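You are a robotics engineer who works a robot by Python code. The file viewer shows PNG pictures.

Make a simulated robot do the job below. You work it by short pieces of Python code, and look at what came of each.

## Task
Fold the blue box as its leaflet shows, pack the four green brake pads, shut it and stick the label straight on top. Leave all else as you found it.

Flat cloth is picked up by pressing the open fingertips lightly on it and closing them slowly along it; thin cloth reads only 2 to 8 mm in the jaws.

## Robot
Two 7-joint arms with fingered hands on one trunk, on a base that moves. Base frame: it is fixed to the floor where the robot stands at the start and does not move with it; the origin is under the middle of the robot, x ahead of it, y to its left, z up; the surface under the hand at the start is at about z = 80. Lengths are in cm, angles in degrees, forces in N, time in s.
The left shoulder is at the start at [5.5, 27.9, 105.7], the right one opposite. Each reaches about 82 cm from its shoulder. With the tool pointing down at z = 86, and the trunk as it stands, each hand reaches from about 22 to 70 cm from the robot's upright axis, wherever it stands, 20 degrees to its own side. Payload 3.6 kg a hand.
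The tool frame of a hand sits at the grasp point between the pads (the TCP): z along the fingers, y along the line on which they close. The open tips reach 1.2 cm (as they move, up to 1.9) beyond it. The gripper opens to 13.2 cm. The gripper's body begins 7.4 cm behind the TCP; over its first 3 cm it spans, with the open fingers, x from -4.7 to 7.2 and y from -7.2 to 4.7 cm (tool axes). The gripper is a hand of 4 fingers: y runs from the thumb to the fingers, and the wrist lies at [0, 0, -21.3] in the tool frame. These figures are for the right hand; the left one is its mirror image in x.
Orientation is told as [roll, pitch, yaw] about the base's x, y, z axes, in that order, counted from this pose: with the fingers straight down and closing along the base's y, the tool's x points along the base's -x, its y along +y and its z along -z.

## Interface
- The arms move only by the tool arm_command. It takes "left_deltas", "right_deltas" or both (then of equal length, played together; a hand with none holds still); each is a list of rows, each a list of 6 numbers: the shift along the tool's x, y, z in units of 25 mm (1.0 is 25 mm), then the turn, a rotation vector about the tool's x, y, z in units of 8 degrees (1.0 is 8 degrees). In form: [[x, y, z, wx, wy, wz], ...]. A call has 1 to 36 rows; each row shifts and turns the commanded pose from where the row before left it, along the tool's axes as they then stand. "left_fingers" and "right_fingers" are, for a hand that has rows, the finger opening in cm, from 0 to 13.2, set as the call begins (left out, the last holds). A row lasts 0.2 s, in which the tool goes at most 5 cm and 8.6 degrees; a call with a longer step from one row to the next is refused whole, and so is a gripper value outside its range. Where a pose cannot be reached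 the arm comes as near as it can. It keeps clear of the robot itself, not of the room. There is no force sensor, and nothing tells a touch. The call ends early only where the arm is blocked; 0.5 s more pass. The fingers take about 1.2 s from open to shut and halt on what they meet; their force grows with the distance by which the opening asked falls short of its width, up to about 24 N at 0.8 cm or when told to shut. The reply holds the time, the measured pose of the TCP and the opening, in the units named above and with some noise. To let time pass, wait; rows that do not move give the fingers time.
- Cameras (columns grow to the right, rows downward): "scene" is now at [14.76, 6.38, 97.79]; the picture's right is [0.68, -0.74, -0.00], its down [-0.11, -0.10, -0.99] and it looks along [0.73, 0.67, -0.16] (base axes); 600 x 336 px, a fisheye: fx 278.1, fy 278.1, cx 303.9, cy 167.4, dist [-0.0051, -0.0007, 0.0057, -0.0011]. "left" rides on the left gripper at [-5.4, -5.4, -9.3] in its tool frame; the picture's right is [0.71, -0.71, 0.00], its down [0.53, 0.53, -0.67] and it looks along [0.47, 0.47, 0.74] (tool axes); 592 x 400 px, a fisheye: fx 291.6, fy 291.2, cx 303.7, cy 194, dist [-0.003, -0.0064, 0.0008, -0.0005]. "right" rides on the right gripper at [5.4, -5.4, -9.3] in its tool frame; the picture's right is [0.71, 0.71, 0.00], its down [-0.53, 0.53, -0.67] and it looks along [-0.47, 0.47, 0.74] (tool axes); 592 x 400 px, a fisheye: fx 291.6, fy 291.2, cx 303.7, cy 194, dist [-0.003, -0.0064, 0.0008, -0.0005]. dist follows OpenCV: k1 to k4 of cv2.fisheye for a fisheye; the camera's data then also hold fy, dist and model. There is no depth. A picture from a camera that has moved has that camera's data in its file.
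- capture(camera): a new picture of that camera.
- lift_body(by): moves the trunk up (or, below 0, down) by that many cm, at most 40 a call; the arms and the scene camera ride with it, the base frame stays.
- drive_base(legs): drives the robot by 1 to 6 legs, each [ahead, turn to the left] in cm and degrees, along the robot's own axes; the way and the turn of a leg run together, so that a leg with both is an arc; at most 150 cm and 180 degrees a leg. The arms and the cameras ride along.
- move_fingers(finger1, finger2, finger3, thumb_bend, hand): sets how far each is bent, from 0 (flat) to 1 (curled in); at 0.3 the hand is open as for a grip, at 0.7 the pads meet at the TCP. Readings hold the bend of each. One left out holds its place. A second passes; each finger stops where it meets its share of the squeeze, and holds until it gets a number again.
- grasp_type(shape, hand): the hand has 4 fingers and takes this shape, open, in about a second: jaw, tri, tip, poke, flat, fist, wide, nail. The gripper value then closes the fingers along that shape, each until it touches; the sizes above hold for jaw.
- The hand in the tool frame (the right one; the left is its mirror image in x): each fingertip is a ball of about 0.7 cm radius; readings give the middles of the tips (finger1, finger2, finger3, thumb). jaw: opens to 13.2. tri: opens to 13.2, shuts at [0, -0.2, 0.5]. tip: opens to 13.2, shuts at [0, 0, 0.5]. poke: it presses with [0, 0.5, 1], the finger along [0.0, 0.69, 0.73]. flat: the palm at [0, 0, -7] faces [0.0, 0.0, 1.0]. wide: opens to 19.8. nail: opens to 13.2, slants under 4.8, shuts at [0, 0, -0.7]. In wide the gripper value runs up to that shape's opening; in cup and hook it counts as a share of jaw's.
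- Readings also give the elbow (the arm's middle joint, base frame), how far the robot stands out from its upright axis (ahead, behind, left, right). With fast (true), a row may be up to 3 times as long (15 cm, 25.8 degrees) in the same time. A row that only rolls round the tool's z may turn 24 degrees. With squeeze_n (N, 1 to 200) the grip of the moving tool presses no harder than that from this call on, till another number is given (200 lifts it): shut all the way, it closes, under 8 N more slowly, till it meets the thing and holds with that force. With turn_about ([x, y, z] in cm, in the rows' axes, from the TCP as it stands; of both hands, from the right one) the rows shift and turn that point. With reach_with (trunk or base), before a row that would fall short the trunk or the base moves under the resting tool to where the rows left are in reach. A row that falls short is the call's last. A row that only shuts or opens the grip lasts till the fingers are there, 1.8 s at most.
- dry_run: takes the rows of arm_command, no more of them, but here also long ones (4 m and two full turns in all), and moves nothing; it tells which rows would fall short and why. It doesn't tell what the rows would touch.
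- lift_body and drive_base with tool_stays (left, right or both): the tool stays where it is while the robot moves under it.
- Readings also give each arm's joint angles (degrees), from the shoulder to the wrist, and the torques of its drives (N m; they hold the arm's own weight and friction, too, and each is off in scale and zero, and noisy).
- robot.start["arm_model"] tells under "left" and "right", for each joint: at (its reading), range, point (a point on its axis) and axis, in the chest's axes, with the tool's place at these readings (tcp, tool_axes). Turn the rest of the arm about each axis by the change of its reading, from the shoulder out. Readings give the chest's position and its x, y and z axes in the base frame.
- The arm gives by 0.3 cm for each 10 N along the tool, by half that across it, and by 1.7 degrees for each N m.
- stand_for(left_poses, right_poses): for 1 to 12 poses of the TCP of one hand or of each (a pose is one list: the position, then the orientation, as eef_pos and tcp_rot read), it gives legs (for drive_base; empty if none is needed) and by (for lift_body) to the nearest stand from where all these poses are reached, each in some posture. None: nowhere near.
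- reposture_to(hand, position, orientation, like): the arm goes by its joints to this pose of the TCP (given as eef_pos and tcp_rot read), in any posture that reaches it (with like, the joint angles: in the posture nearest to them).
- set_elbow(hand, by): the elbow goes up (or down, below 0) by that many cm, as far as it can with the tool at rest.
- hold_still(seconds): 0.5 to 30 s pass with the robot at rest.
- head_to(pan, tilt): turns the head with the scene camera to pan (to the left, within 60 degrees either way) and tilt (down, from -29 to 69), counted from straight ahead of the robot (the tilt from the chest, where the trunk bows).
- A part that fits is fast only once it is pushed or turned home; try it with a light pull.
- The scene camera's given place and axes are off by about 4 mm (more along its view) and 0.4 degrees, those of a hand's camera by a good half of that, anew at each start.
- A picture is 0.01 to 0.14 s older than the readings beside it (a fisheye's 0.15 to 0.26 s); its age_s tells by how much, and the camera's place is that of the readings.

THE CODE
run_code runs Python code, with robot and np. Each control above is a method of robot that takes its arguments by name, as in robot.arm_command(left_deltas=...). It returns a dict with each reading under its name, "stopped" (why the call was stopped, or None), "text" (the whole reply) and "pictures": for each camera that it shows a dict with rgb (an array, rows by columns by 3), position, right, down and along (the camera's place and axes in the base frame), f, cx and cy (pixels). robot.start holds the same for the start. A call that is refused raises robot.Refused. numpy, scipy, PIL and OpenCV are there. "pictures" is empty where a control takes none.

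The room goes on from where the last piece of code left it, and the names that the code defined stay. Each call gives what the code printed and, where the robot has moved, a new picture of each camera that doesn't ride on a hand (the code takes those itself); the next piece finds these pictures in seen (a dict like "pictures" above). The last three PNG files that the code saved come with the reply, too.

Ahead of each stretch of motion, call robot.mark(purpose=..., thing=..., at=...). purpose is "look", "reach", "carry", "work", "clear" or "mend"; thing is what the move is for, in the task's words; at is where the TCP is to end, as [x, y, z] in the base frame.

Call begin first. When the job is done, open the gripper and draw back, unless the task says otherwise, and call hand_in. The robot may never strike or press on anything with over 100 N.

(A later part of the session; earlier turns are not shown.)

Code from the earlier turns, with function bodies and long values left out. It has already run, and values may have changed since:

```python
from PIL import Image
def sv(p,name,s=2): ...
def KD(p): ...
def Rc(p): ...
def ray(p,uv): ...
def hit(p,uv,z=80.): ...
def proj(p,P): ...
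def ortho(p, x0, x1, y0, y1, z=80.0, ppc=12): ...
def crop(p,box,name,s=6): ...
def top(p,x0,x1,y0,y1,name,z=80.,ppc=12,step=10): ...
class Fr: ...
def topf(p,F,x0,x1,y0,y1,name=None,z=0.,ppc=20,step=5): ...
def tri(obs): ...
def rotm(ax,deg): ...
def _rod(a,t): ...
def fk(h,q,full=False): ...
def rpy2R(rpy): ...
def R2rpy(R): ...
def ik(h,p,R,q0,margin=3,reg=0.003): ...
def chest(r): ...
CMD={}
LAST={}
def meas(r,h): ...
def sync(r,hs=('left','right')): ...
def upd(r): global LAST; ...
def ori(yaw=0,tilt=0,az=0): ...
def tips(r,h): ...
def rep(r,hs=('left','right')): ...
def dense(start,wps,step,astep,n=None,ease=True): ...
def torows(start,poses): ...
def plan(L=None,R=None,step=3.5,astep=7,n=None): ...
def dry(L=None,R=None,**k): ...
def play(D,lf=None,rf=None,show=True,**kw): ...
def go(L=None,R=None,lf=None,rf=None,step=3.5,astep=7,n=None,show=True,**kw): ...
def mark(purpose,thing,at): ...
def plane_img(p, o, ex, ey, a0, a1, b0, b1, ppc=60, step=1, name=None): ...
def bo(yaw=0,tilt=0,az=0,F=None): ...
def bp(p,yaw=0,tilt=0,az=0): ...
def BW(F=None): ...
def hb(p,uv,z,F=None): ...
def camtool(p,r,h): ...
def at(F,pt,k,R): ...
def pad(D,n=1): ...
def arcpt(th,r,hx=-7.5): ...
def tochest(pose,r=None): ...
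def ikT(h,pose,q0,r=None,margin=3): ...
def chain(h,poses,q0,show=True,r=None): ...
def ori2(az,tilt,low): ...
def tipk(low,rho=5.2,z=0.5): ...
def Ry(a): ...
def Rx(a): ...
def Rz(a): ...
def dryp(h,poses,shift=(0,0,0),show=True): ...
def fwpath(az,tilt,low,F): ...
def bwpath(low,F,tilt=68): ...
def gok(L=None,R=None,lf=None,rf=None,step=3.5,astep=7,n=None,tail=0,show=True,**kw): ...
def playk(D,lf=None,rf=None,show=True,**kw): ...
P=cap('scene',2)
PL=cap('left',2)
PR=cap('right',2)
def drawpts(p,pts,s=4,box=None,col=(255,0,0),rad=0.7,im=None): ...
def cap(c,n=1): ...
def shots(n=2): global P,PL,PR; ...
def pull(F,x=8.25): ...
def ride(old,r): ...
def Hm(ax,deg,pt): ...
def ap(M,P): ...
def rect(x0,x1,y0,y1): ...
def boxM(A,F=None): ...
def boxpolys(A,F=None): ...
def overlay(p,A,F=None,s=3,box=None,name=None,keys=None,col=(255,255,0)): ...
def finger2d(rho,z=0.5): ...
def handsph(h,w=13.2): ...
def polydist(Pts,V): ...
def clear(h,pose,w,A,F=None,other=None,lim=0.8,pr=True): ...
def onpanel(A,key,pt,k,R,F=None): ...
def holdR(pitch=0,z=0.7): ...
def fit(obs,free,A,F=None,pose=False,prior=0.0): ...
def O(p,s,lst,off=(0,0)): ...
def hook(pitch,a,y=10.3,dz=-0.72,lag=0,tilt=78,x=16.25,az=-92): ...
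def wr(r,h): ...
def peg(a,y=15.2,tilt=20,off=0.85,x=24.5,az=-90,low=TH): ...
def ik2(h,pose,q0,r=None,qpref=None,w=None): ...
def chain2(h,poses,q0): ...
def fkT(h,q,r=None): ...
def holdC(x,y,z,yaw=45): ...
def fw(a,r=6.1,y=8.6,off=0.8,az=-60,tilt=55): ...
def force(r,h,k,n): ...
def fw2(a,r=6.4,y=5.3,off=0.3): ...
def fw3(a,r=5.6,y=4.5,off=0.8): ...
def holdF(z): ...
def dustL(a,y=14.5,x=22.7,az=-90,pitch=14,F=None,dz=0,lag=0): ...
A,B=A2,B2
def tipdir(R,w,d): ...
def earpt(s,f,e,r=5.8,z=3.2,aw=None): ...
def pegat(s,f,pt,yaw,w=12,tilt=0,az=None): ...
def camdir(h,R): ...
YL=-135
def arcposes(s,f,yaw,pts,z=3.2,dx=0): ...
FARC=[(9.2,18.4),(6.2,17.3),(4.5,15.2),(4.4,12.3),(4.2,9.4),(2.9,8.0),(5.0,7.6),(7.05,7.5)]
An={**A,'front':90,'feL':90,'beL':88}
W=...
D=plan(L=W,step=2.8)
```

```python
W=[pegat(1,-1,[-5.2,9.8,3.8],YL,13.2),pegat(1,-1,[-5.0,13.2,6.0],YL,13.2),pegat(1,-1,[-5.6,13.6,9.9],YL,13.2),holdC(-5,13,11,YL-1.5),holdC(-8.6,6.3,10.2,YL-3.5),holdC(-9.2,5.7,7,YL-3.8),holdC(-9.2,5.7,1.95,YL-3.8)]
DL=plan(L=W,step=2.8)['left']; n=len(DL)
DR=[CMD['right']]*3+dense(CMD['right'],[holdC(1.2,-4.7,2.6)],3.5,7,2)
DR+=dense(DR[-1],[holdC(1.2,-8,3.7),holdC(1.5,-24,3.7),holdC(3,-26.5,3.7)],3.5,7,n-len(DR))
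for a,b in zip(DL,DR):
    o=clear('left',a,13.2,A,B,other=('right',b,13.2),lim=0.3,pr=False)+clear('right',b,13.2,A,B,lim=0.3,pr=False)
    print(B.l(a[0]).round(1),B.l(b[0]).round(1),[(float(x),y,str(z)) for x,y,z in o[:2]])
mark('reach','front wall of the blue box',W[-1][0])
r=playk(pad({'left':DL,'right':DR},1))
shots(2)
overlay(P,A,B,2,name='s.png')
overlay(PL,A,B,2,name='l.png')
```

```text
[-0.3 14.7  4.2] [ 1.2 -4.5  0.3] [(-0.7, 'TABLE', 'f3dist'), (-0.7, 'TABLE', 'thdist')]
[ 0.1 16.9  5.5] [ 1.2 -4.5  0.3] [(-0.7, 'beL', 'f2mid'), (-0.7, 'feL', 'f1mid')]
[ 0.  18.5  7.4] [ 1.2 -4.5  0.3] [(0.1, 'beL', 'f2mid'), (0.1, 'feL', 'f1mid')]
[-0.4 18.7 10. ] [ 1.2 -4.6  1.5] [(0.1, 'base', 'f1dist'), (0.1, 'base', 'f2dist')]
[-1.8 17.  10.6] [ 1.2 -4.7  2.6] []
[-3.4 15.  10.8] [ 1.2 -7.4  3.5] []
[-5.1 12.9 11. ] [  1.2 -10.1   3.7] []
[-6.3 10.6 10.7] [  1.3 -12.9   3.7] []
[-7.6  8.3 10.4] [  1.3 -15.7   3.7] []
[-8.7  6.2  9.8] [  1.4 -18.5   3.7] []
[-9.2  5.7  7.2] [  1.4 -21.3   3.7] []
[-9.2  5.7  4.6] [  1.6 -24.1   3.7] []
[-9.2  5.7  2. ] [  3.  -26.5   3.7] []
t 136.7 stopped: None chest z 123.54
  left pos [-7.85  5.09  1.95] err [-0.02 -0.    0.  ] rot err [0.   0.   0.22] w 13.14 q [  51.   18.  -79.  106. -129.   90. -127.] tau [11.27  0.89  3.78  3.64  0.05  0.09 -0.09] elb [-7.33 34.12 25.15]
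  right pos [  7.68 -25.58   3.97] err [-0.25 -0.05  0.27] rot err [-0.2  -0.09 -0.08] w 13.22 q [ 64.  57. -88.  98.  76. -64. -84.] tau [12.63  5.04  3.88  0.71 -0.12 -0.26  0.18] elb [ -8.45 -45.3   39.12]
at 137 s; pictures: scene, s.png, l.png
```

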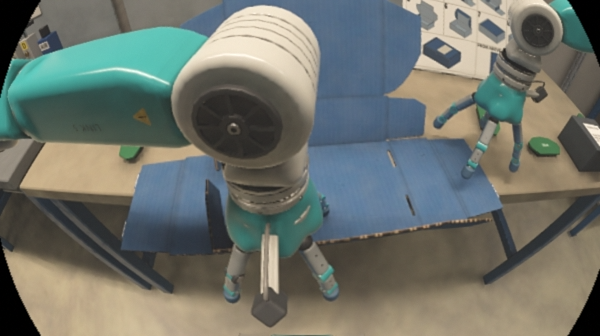

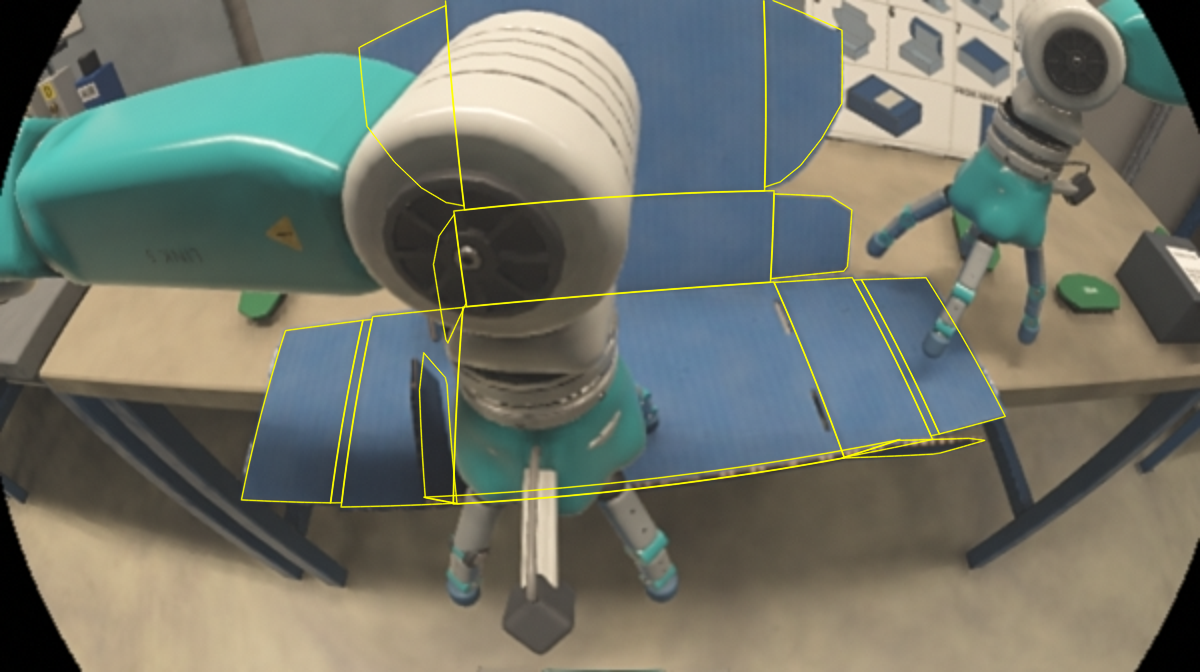

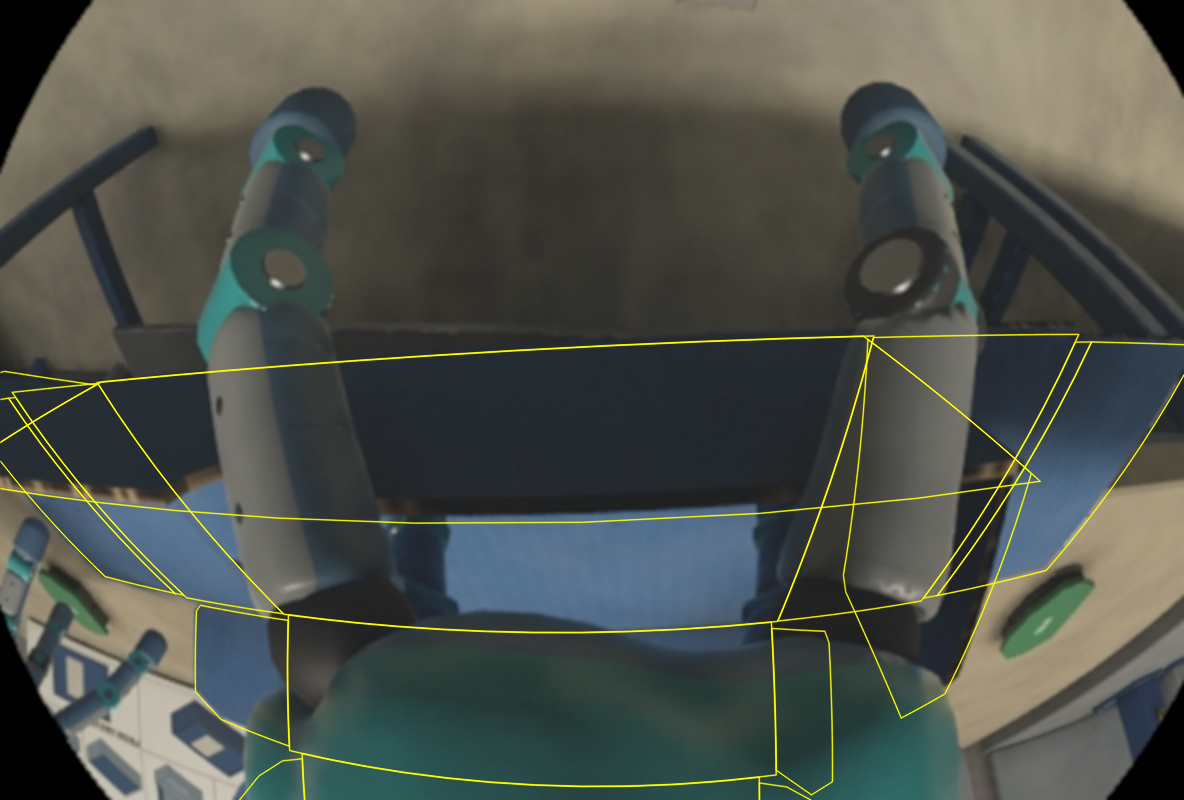

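```python
YR=45
Bn=Fr([4.0,0.5,0],2.7)
def holdW(F,x,y,z,tilt,yaw=YL):
    R=ori(yaw,tilt,180); k=(tipdir(R,13.2,[1,1,0])+tipdir(R,13.2,[1,-1,0]))/2
    return at(F,[x,y,z],k,R)
WL=[holdW(Bn,-1.45,5.7,1.4,0)]
DL=dense(CMD['left'],WL,1,7,6)
DL+=dense(DL[-1],[holdW(Bn,-1.2,5.7,0.85,1),holdW(Bn,-1.2,5.7,-0.2,3.0)],1,7,4)
Bsave=B; B=Bn
pr=pegat(1,1,[0,0,0],YR)  # unused
def pegat(s,f,pt,yaw,w=13.2,tilt=0,az=None):
    R=ori(yaw,tilt,-90*s if az is None else az); return at(B,pt,tipdir(R,w,[f,-s,0]),R)
DR=dense(CMD['right'],[pegat(-1,1,[10,-22.6,3.3],YR),pegat(-1,1,[13.8,-22.2,3.2],YR)],1,7,10)
mark('work','front wall of the blue box',DL[-1][0])
r=playk(pad({'left':DL,'right':DR},1))
shots(3)
A.update(front=90,feL=84,beL=83)
overlay(P,A,B,2,name='s.png')
overlay(PL,A,B,2,name='l.png')
overlay(PR,A,B,2,name='r.png')
```

```text
t 140.2 stopped: None chest z 123.51
  left pos [-2.37  5.77  1.3 ] err [ 0.22 -0.13  0.73] rot err [-0.19 -1.88  0.1 ] w 13.19 q [  53.   19.  -76.   96. -124.   86. -136.] tau [ 7.57  3.62  1.34 -0.43 -0.13 -0.58 -0.31] elb [-6.59 34.31 26.3 ]
  right pos [ 13.78 -26.54   4.03] err [-0.14 -0.12  0.33] rot err [-0.33 -0.51  0.1 ] w 13.22 q [ 65.  51. -86.  82.  82. -65. -92.] tau [13.47  4.48  3.94 -0.25 -0.04 -0.15  0.02] elb [ -6.67 -42.41  38.09]
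at 140 s; pictures: scene, s.png, l.png, r.png
```

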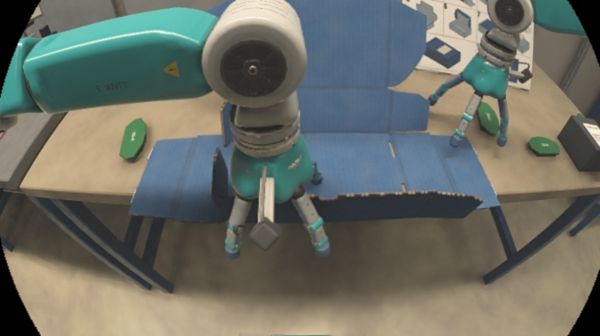

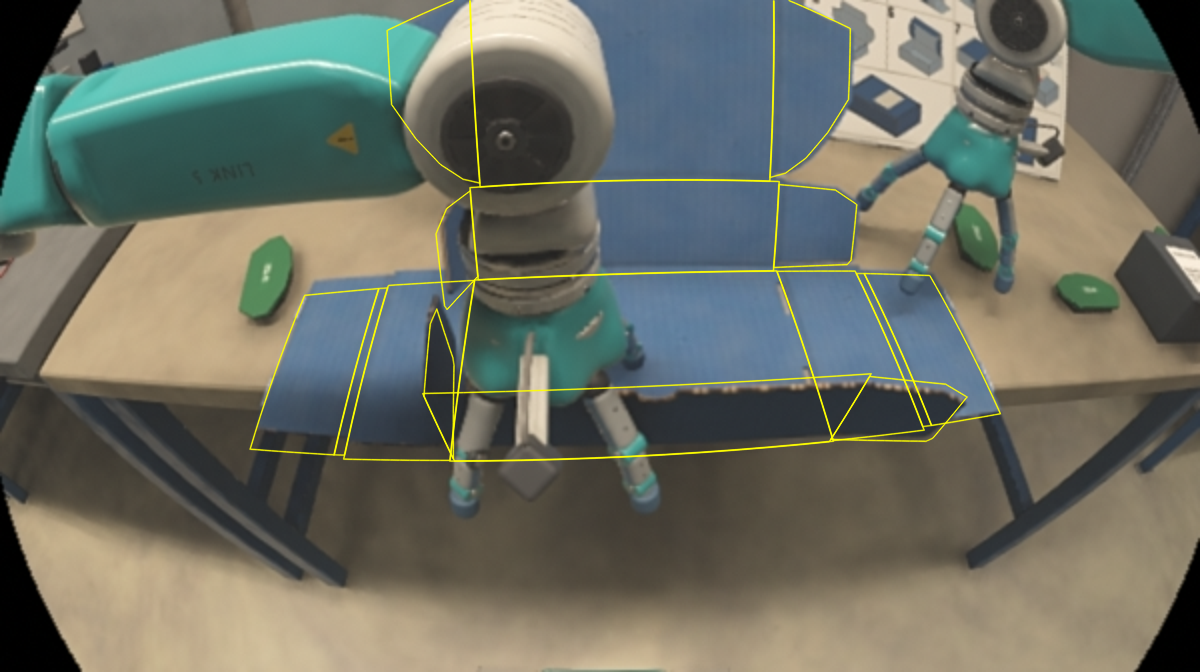

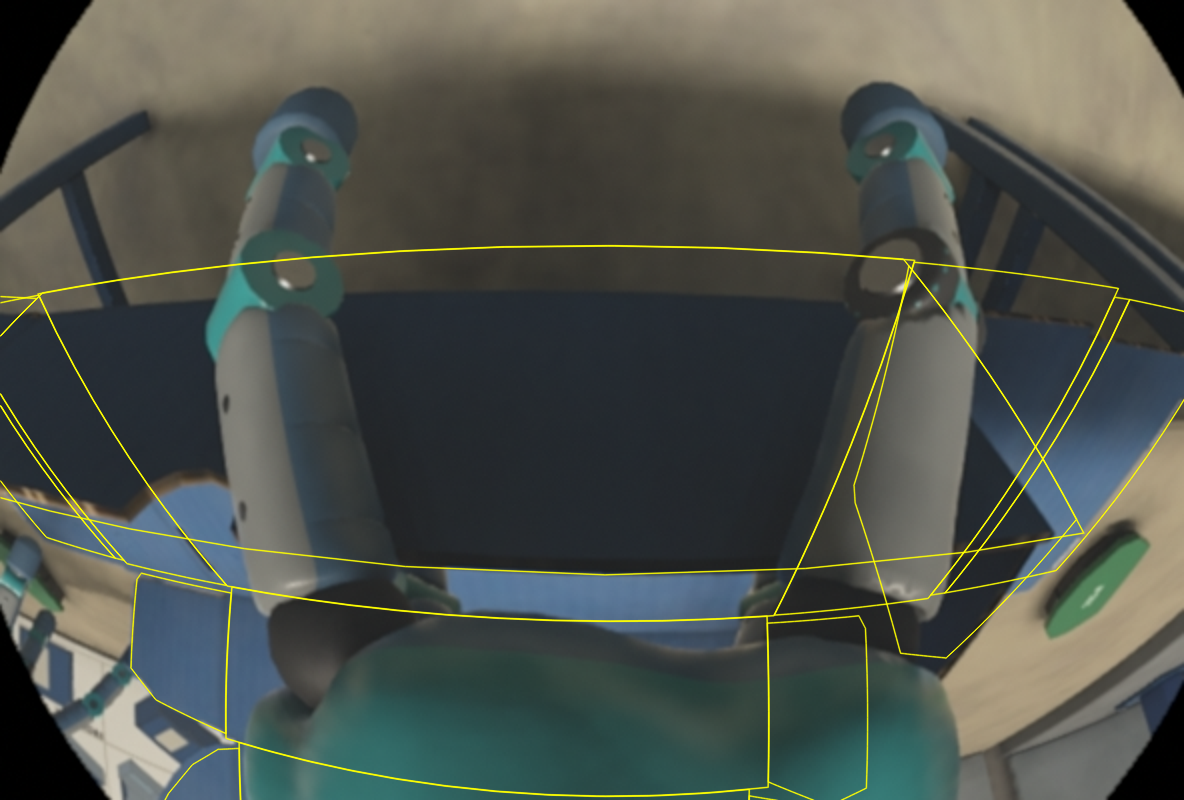

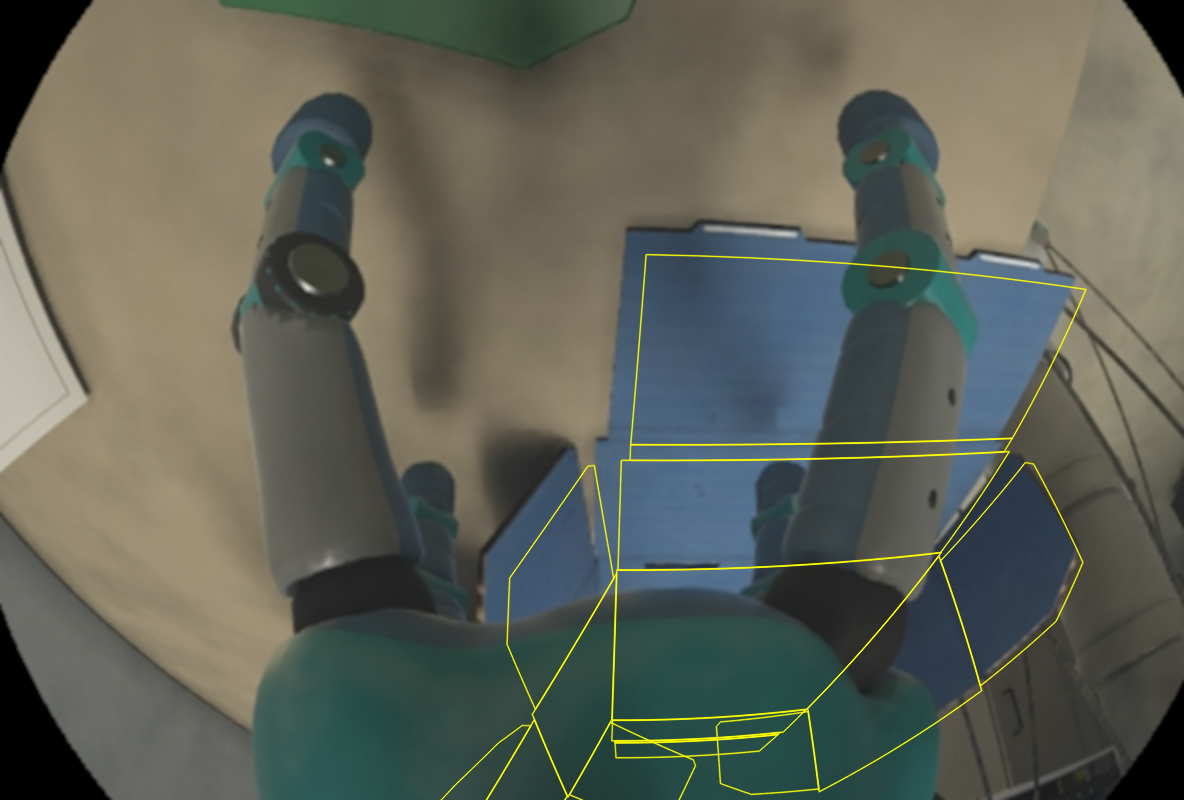

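```python
crop(P,(120,120,260,240),'a.png',8)
crop(P,(370,80,510,235),'b.png',7)
Image.fromarray(PR['rgb']).resize((1184,800),Image.BICUBIC).save('r.png')
print(tips(LAST,'left').round(2)); print(tips(LAST,'right').round(2))
```

```text
[[-7.19  0.38  0.78]
 [ 2.97  0.9   0.66]
 [ 2.57 11.25  0.66]
 [-7.76 10.63  0.73]]
[[  8.87 -31.92   3.49]
 [  8.36 -21.71   3.34]
 [ 18.75 -21.14   3.63]
 [ 19.1  -31.34   3.55]]
at 140 s; pictures: a.png, b.png, r.png
```

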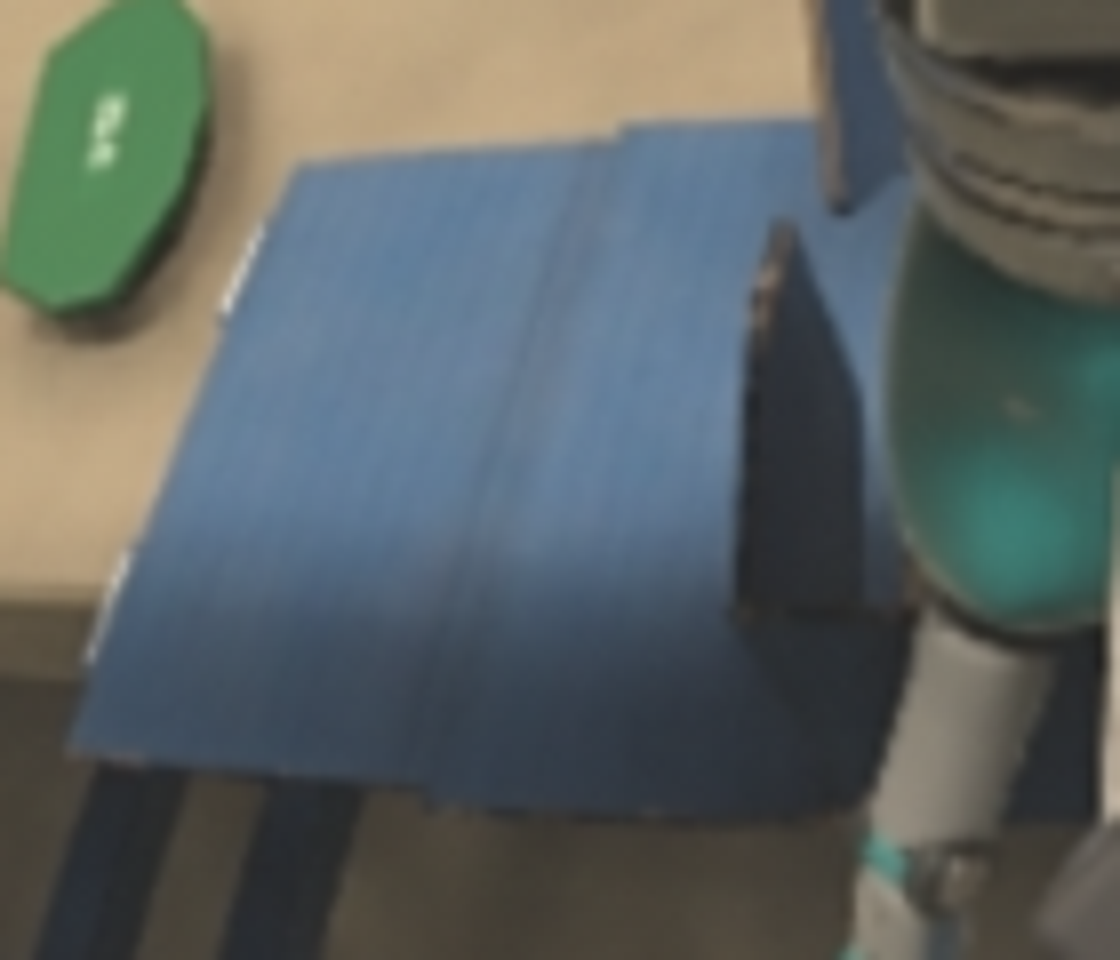

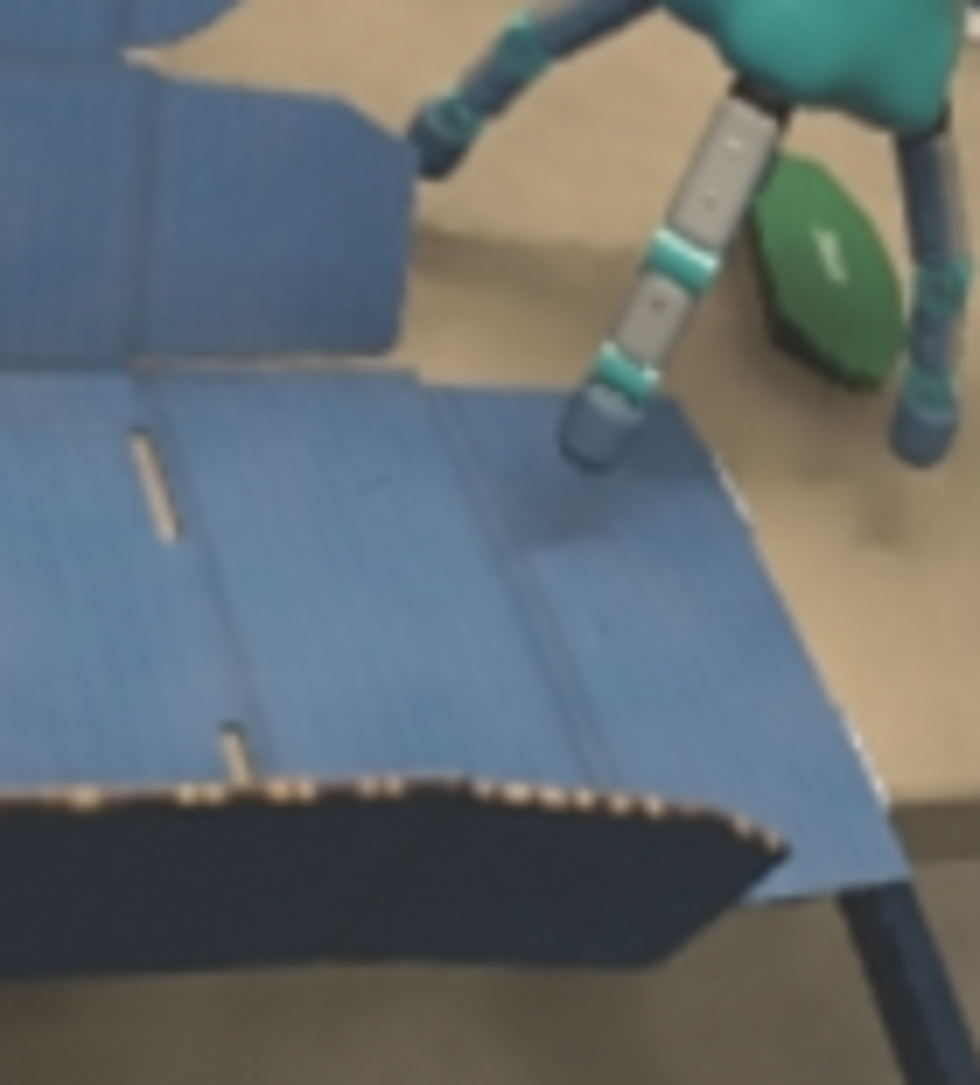

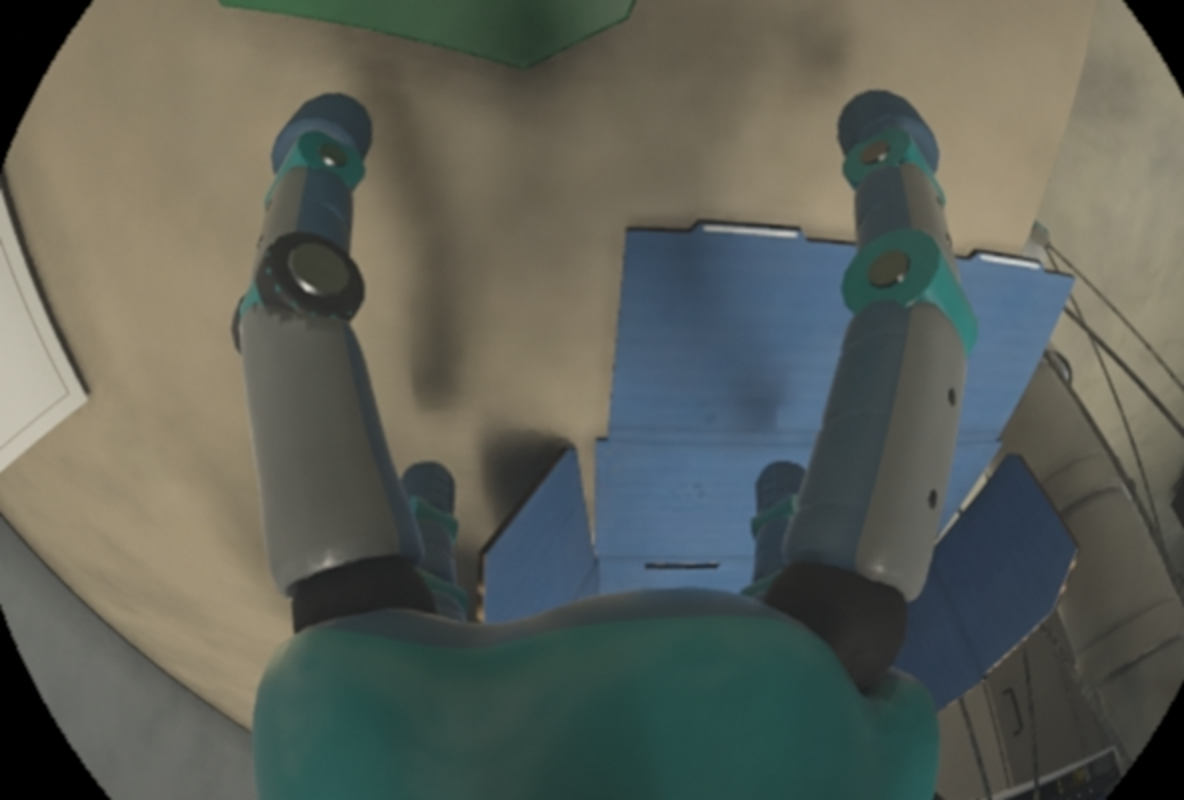

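```python
obS=O(P,8,[((300,165),'inL',(7.55,27.8)),((72,750),'inL',(-7.55,27.8)),((622,126),'outL',(8.05,19.85)),((430,805),'outL',(-8.05,19.85)),((843,210),'beL',(8.5,19.7)),((785,220),'feL',(-13.8,19.85)),((738,610),'feL',(-15.35,12.1))],(120,120))+O(P,7,[((678,398),'inR',(7.55,-27.8)),((912,880),'inR',(-7.55,-27.8)),((417,370),'outR',(8.05,-19.85)),((392,350),'beR',(8.5,-19.7)),((420,150),'beR',(13.8,-19.85)),((342,97),'beR',(15,-17.5)),((160,80),'beR',(15.35,-12.1)),((790,850),'feR',(-13.8,-19.85)),((718,812),'feR',(-15,-17.5)),((655,966),'feR',(-8.5,-19.7)),((468,783),'front',(-15.6,-12.1))],(370,80))
obR=O(PR,2,[((627,228),'inR',(7.55,-27.8)),((1074,276),'inR',(-7.55,-27.8)),((596,438),'outR',(8.05,-19.85)),((571,448),'beR',(8.5,-19.7)),((482,553),'beR',(13.8,-19.85)),((1012,454),'feR',(-8.5,-19.7)),((1077,548),'feR',(-13.8,-19.85)),((1057,610),'feR',(-15,-17.5)),((598,560),'base',(8.1,-12.4))])
AS,BS=fit(obS,['back','front','beL','feL','beR','feR'],A,B,pose=True,prior=0.02)
AR,BR=fit(obR,['back','front'],AS,B,pose=True,prior=0.02)
print(BS.w([0,-20,0]),BR.w([0,-20,0]))
print(hb(PR,[[627/2,228/2],[1074/2,276/2],[596/2,438/2]],0.1,BS).round(2))
```

```text
{'back': 62.8, 'front': 81.8, 'beL': 82.0, 'feL': 83.3, 'beR': -7.8, 'feR': -6.3} [4.92 0.29] 1.0 res [0.1 0.8 1.2 0.9 0.4 1.  0.5 0.7 0.7 1.5 0.3 0.4 0.4 1.6 0.7 0.9 0.5 0.8]
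{'back': 65.2, 'front': 83.6} [ 5.26 -0.07] 1.3 res [1.  3.5 3.6 2.8 4.5 2.8 4.2 2.4 1.1]
[  5.27 -19.7    0.  ] [  5.7  -20.07   0.  ]
[[  7.96 -28.07   0.1 ]
 [ -6.8  -28.17   0.1 ]
 [  8.58 -20.43   0.1 ]]
at 140 s; pictures: none, as the robot has not moved
```

```python
B=Fr([5.0,0.15,0],1.1); A.update(back=63.5,front=82.3,beL=82,feL=83.5,beR=-7.5,feR=-6.5)
def rotabout(pose,pt,Rm): return (np.array(pt)+Rm@(pose[0]-np.array(pt)),Rm@pose[1])
m=meas(LAST,'left'); piv=tips(LAST,'left')[1]
clear('left',m,13.2,A,B,lim=0.6)
for psi in (-6,-8,-10,-12):
    print(psi,end=''); clear('left',rotabout(m,piv,Rz(psi)),13.2,{**A,'front':90},B,lim=0.6)
```

```text
base/f2dist:-0.2 base/f3dist:-0.2 front/f1prox:-0.2 front/thprox:-0.1 TABLE/f2dist:0.0 TABLE/f3dist:-0.0
-6   base/f2dist:-0.2 base/f3dist:-0.2 TABLE/f2dist:0.0 TABLE/f3dist:-0.0 front/thprox:0.0 front/f1prox:0.4
-8   base/f2dist:-0.2 base/f3dist:-0.2 front/thprox:-0.2 TABLE/f2dist:0.0 TABLE/f3dist:-0.0 front/f1prox:0.3
-10   front/thprox:-0.4 base/f2dist:-0.2 base/f3dist:-0.2 TABLE/f2dist:0.0 TABLE/f3dist:-0.0 front/f1prox:0.2
-12   front/thprox:-0.7 base/f2dist:-0.2 base/f3dist:-0.2 TABLE/f2dist:0.0 TABLE/f3dist:-0.0 front/f1prox:0.1 front/thmid:0.3 feL/thprox:0.4 feL/thmid:0.5
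at 140 s; pictures: none, as the robot has not moved
```

```python
c0=CMD['left']
DL=[rotabout(rotabout(c0,piv,Rz(ps)),piv,Rx(ro)) for ps,ro in ((-1,0.8),(-4,1.0),(-7.5,1.0),(-9,0.5),(-9,0))]
st=pegat(-1,1,[14.0,-18.5,3.1],YR)
clear('right',st,13.2,A,B,lim=0.8)
DR=dense(CMD['right'],[pegat(-1,1,[14.1,-20.5,3.1],YR),st],1,7,3)
BARC=[(11.5,18.5,3.0),(9.2,18.4,3.0),(6.2,17.3,3.0),(4.2,15.2,3.0),(3.4,12.6,3.0),(3.9,9.7,2.8),(5.0,7.6,2.4),(6.4,6.6,2.1)]
W=[pegat(-1,1,[x,-y,z],YR) for x,y,z in BARC]
DR+=dense(st,W,1.7,7,12)
DL+= [DL[-1]]*(len(DR)-len(DL))
for a,b in zip(DL,DR):
    o=[q for q in clear('right',b,13.2,{**A,'front':90},B,other=('left',a,13.2),lim=0.5,pr=False) if q[1]!='beR']
    if o: print(B.l(b[0]).round(1),[(float(x),y,str(z)) for x,y,z in o[:2]])
```

```text
[ -1.7 -17.6   3.5] [(0.3, 'feR', 'f2mid'), (0.4, 'feR', 'f2dist')]
at 140 s; pictures: none, as the robot has not moved
```

```python
BARC=[(11.5,18.5,3.0),(9.2,18.4,3.0),(6.3,17.3,3.0),(4.5,15.2,3.0),(3.9,12.6,3.0),(4.2,9.7,2.8),(5.2,7.6,2.4),(6.5,6.6,2.1)]
W=[pegat(-1,1,[x,-y,z],YR) for x,y,z in BARC]
DR=DR[:3]+dense(st,W,1.7,7,12)
mark('work','back-right ear of the blue box',W[-1][0])
r=playk(pad({'left':DL,'right':DR},1))
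shots(3)
A.update(front=90,beR=160,back=68)
overlay(P,A,B,2,name='s.png')
overlay(PL,A,B,2,name='l.png')
overlay(PR,A,B,2,name='r.png')
```

```text
t 143.9 stopped: None chest z 123.18
  left pos [-1.58  6.51  1.34] err [ 0.16 -0.19  0.77] rot err [-0.18 -1.72  0.49] w 13.14 q [  55.   20.  -78.   96. -122.   85. -145.] tau [ 7.32  4.37  1.33 -0.14 -0.04 -0.12 -0.43] elb [-5.54 34.83 26.9 ]
  right pos [  6.68 -11.56   2.8 ] err [0.11 0.02 0.2 ] rot err [-0.42 -0.43 -0.1 ] w 13.22 q [ 67.  37. -89.  94.  72. -69. -62.] tau [13.47  4.58  3.83  0.77 -0.15 -0.12  0.22] elb [ -3.82 -36.24  35.32]
at 144 s; pictures: scene, s.png, l.png, r.png
```

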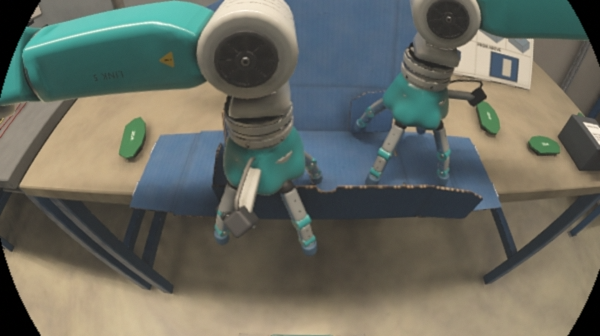

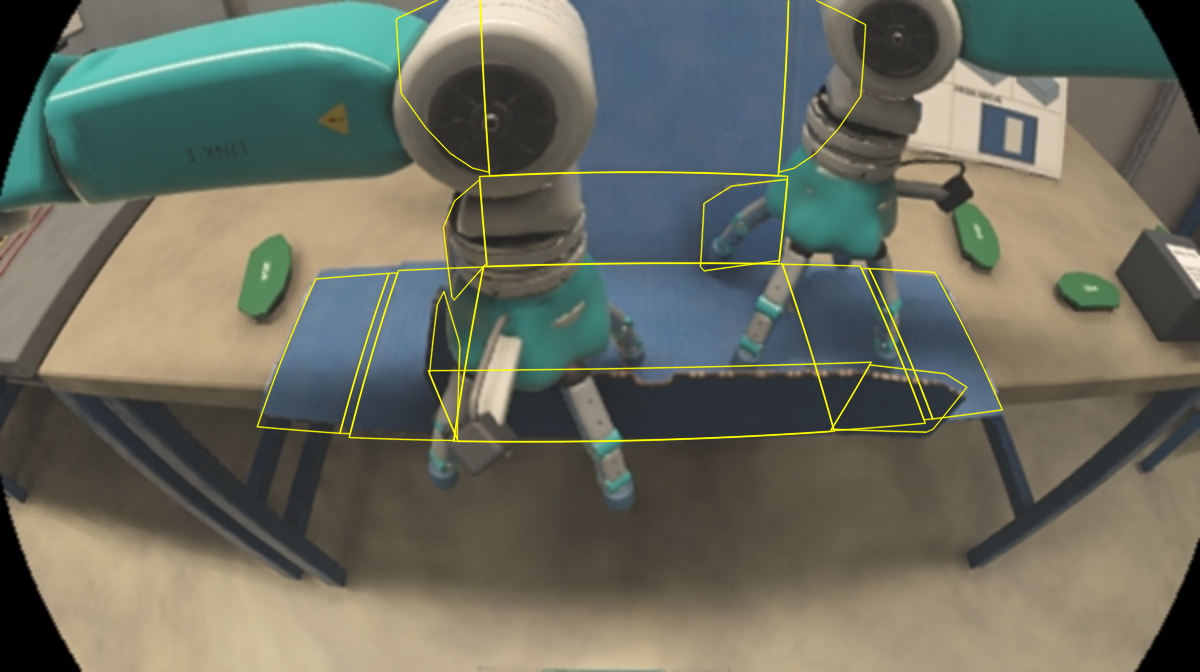

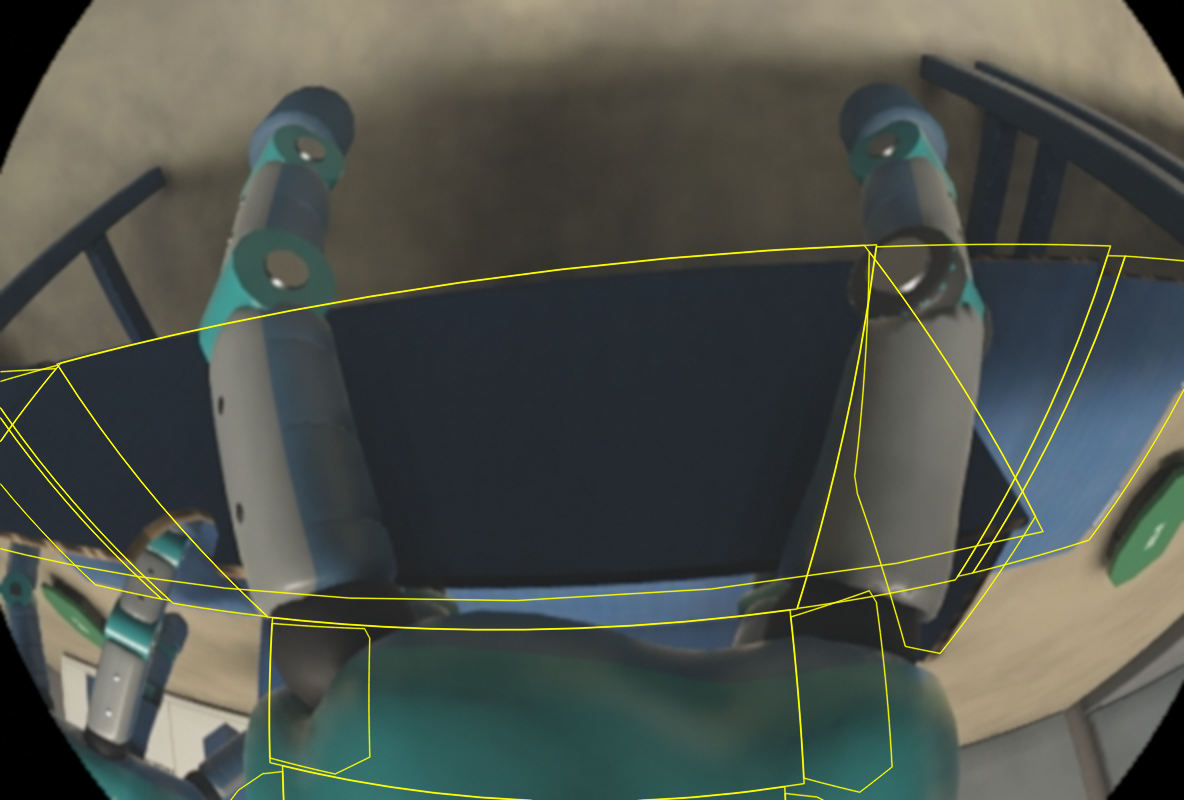

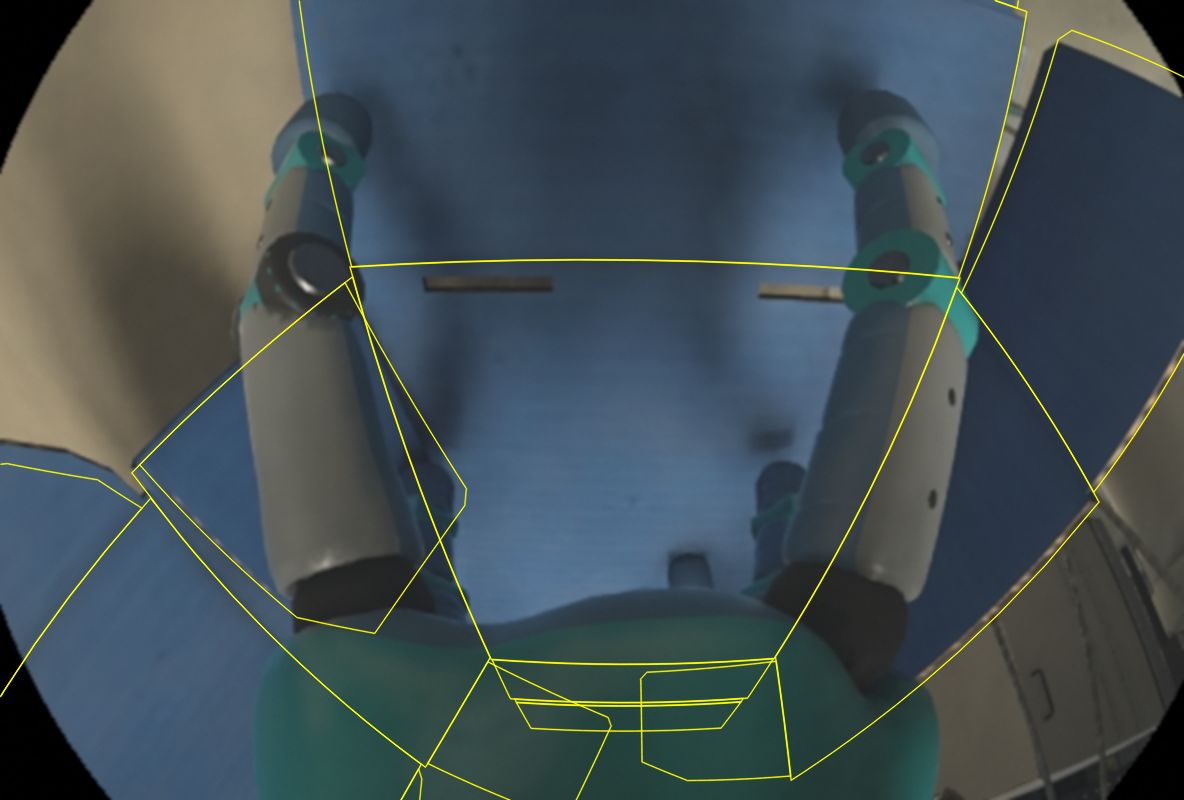

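```python
B=Fr([5.1,0.1,0],0.3); A.update(front=87.5,beR=83)
W=[pegat(-1,1,[4.9,-9.6,2.6],YR),pegat(-1,1,[4.4,-15,3.0],YR),pegat(-1,-1,[-6.8,-20.6,3.4],YR),pegat(-1,-1,[-9.1,-21.6,3.6],YR),pegat(-1,-1,[-11.4,-20.7,3.4],YR),pegat(-1,-1,[-11.5,-18.4,3.1],YR)]
for p in dense(CMD['right'],W,2.5,7,10):
    o=[q for q in clear('right',p,13.2,A,B,lim=0.6,pr=False) if q[1]!='beR']
    if o: print(B.l(p[0]).round(1),[(float(x),y,str(z)) for x,y,z in o[:2]])
mark('reach','front-right ear of the blue box',W[-1][0])
r=gok(R=W,step=2.5,tail=1)
shots(3)
overlay(P,A,B,2,name='s.png')
overlay(PR,A,B,2,name='r.png')
crop(P,(340,60,500,230),'b.png',6)
```

```text
t 146.4 stopped: None chest z 123.19
  left pos [-1.56  6.51  1.33] err [ 0.18 -0.2   0.76] rot err [-0.48 -1.83  0.5 ] w 13.13 q [  55.   20.  -78.   96. -122.   85. -146.] tau [ 7.95  3.37  1.06 -0.45  0.05  0.13 -0.32] elb [-5.55 34.95 26.89]
  right pos [ -1.08 -23.57   3.87] err [ 0.04 -0.07  0.27] rot err [-0.35 -0.36 -0.1 ] w 13.22 q [ 61.  61. -91. 118.  65. -65. -60.] tau [10.51  5.08  3.35  0.72  0.07  0.01  0.07] elb [-10.24 -47.39  38.67]
at 146 s; pictures: scene, s.png, r.png, b.png
```

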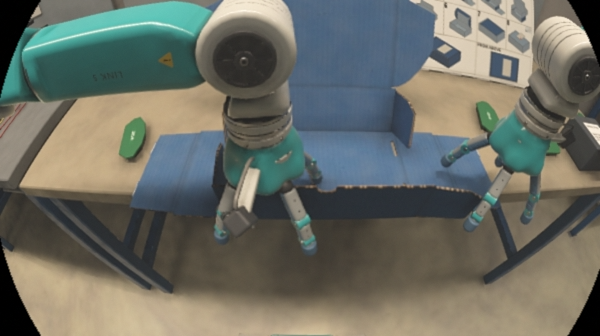

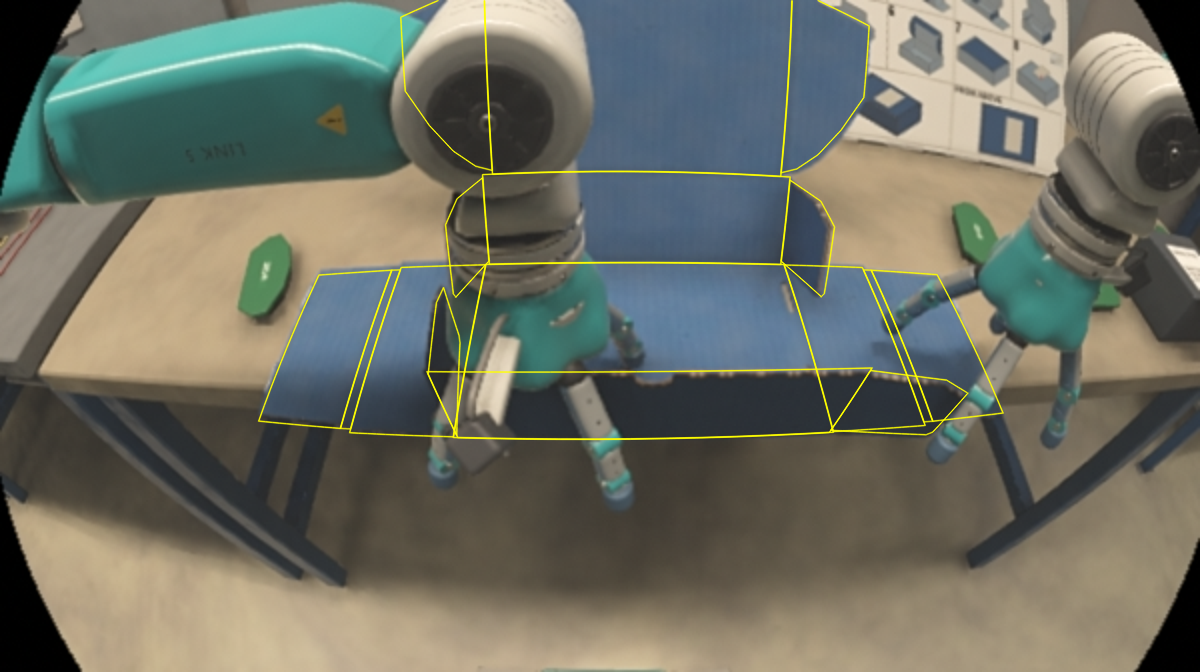

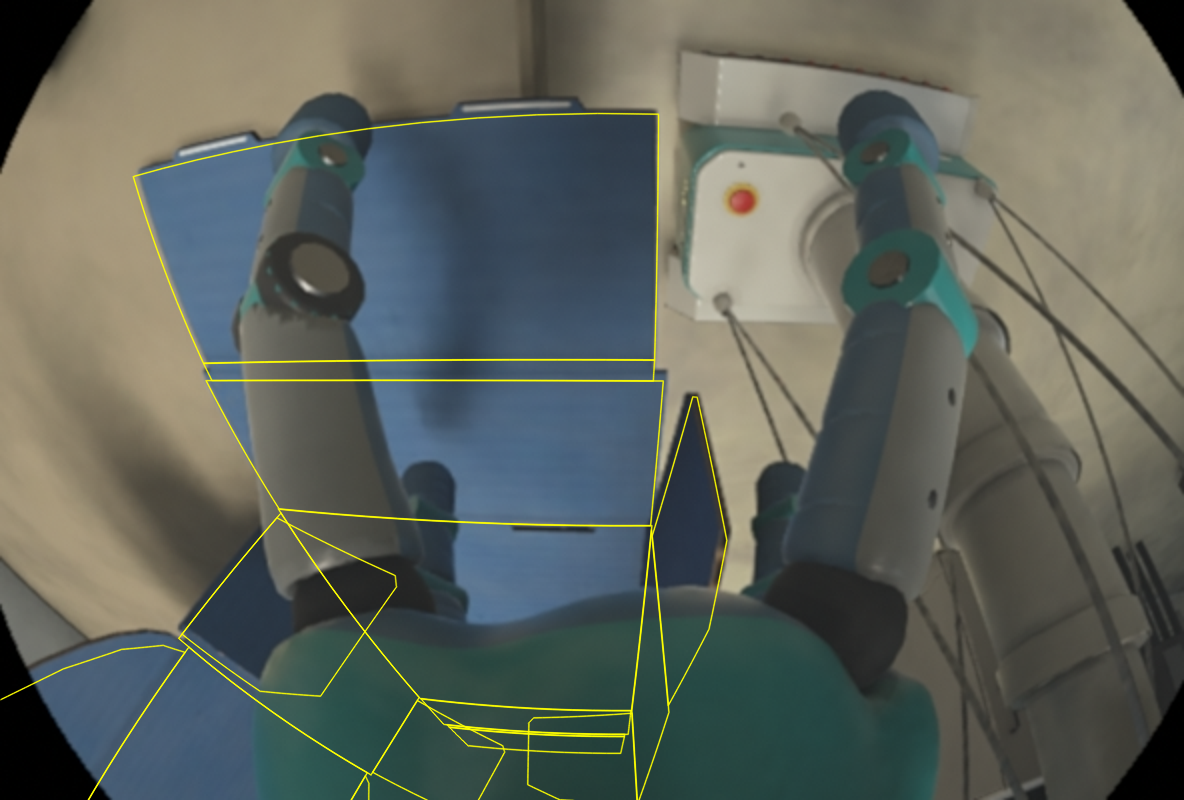

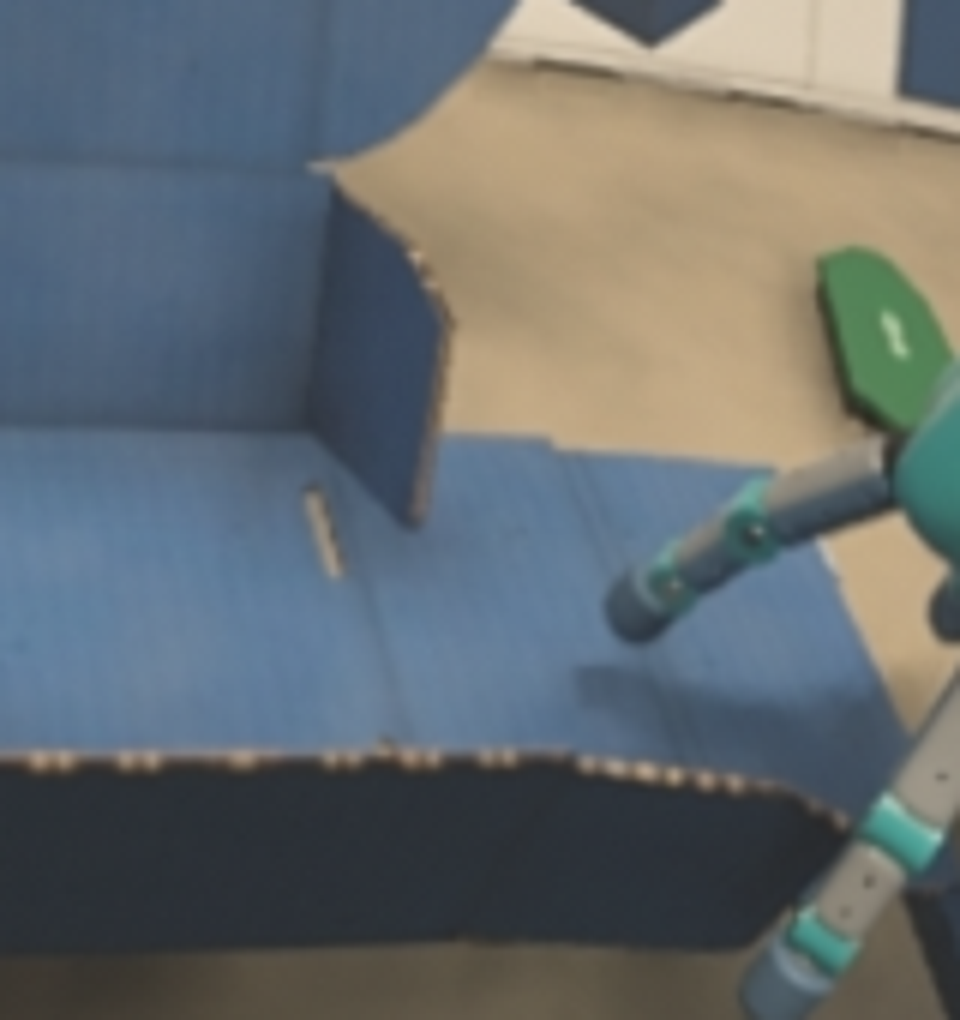

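```python
A.update(front=86.5,beR=85,back=67); B=Fr([5.1,0.1,0],0.1)
FARC=[(8.5,18.4,0),(5.8,17.2,8),(3.9,15.0,16),(3.1,12.5,24),(3.5,9.8,31),(4.8,7.7,35),(6.75,6.7,35)]
W=[pegat(-1,-1,[-x,-y,3.4],YR-d) for x,y,d in FARC]
D=plan(R=W,step=1.6)
for p in D['right']:
    o=[q for q in clear('right',p,13.2,A,B,other=('left',CMD['left'],13.2),lim=0.6,pr=False) if q[1]!='feR']
    print(B.l(p[0]).round(1),[(float(x),y,str(z)) for x,y,z in o[:3]])
for e in (166,169,172): print(e,end=''); clear('right',W[-1],13.2,{**A,'feR':e},B,lim=0.3)
```

```text
[ -4.8 -23.6   3.8] []
[ -3.3 -23.5   3.9] []
[ -1.8 -23.1   3.9] []
[ -0.8 -22.1   3.9] []
[ -0.4 -20.7   3.9] []
[ -0.5 -19.2   3.9] []
[ -1.2 -17.9   3.9] []
[ -2.  -16.6   3.9] []
[ -3.  -15.5   3.9] []
[ -4.1 -14.6   3.9] [(-0.2, 'beR', 'f3mid'), (-0.1, 'beR', 'f3dist'), (0.6, 'beR', 'f3prox')]
[ -5.5 -13.9   3.9] [(-0.7, 'beR', 'f3dist'), (-0.7, 'beR', 'f3mid')]
166   beR/f3dist:-0.7 beR/f3mid:-0.7 feR/f2dist:-0.6 feR/f2mid:-0.6 feR/f2prox:0.2
169   beR/f3dist:-0.7 beR/f3mid:-0.7 feR/f2dist:-0.3 feR/f2mid:-0.3
172   beR/f3dist:-0.7 beR/f3mid:-0.7 feR/f2dist:0.0 feR/f2mid:-0.0
at 146 s; pictures: none, as the robot has not moved
```

```python
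W[-1]=pegat(-1,-1,[-6.65,-6.7,3.4],YR-36)
mark('work','front-right ear of the blue box',W[-1][0])
r=gok(R=W,step=1.6,tail=1)
shots(3)
overlay(P,{**A,'feR':170},B,2,name='s.png')
overlay(PR,{**A,'feR':170},B,2,name='r.png')
```

```text
t 149.3 stopped: None chest z 123.41
  left pos [-1.55  6.51  1.33] err [ 0.19 -0.2   0.76] rot err [-0.34 -1.84  0.5 ] w 13.16 q [  55.   20.  -78.   96. -122.   84. -146.] tau [ 7.52  3.61  1.21 -0.35  0.08 -0.08 -0.35] elb [-5.8  34.96 27.22]
  right pos [ -0.42 -13.93   4.  ] err [-0.04 -0.11  0.1 ] rot err [-0.45 -0.38 -0.  ] w 13.22 q [ 62.  45. -86. 112.  64. -74. -15.] tau [ 9.75  3.38  3.12  1.87  0.11 -0.02  0.07] elb [ -6.16 -40.47  34.86]
at 149 s; pictures: scene, s.png, r.png
```

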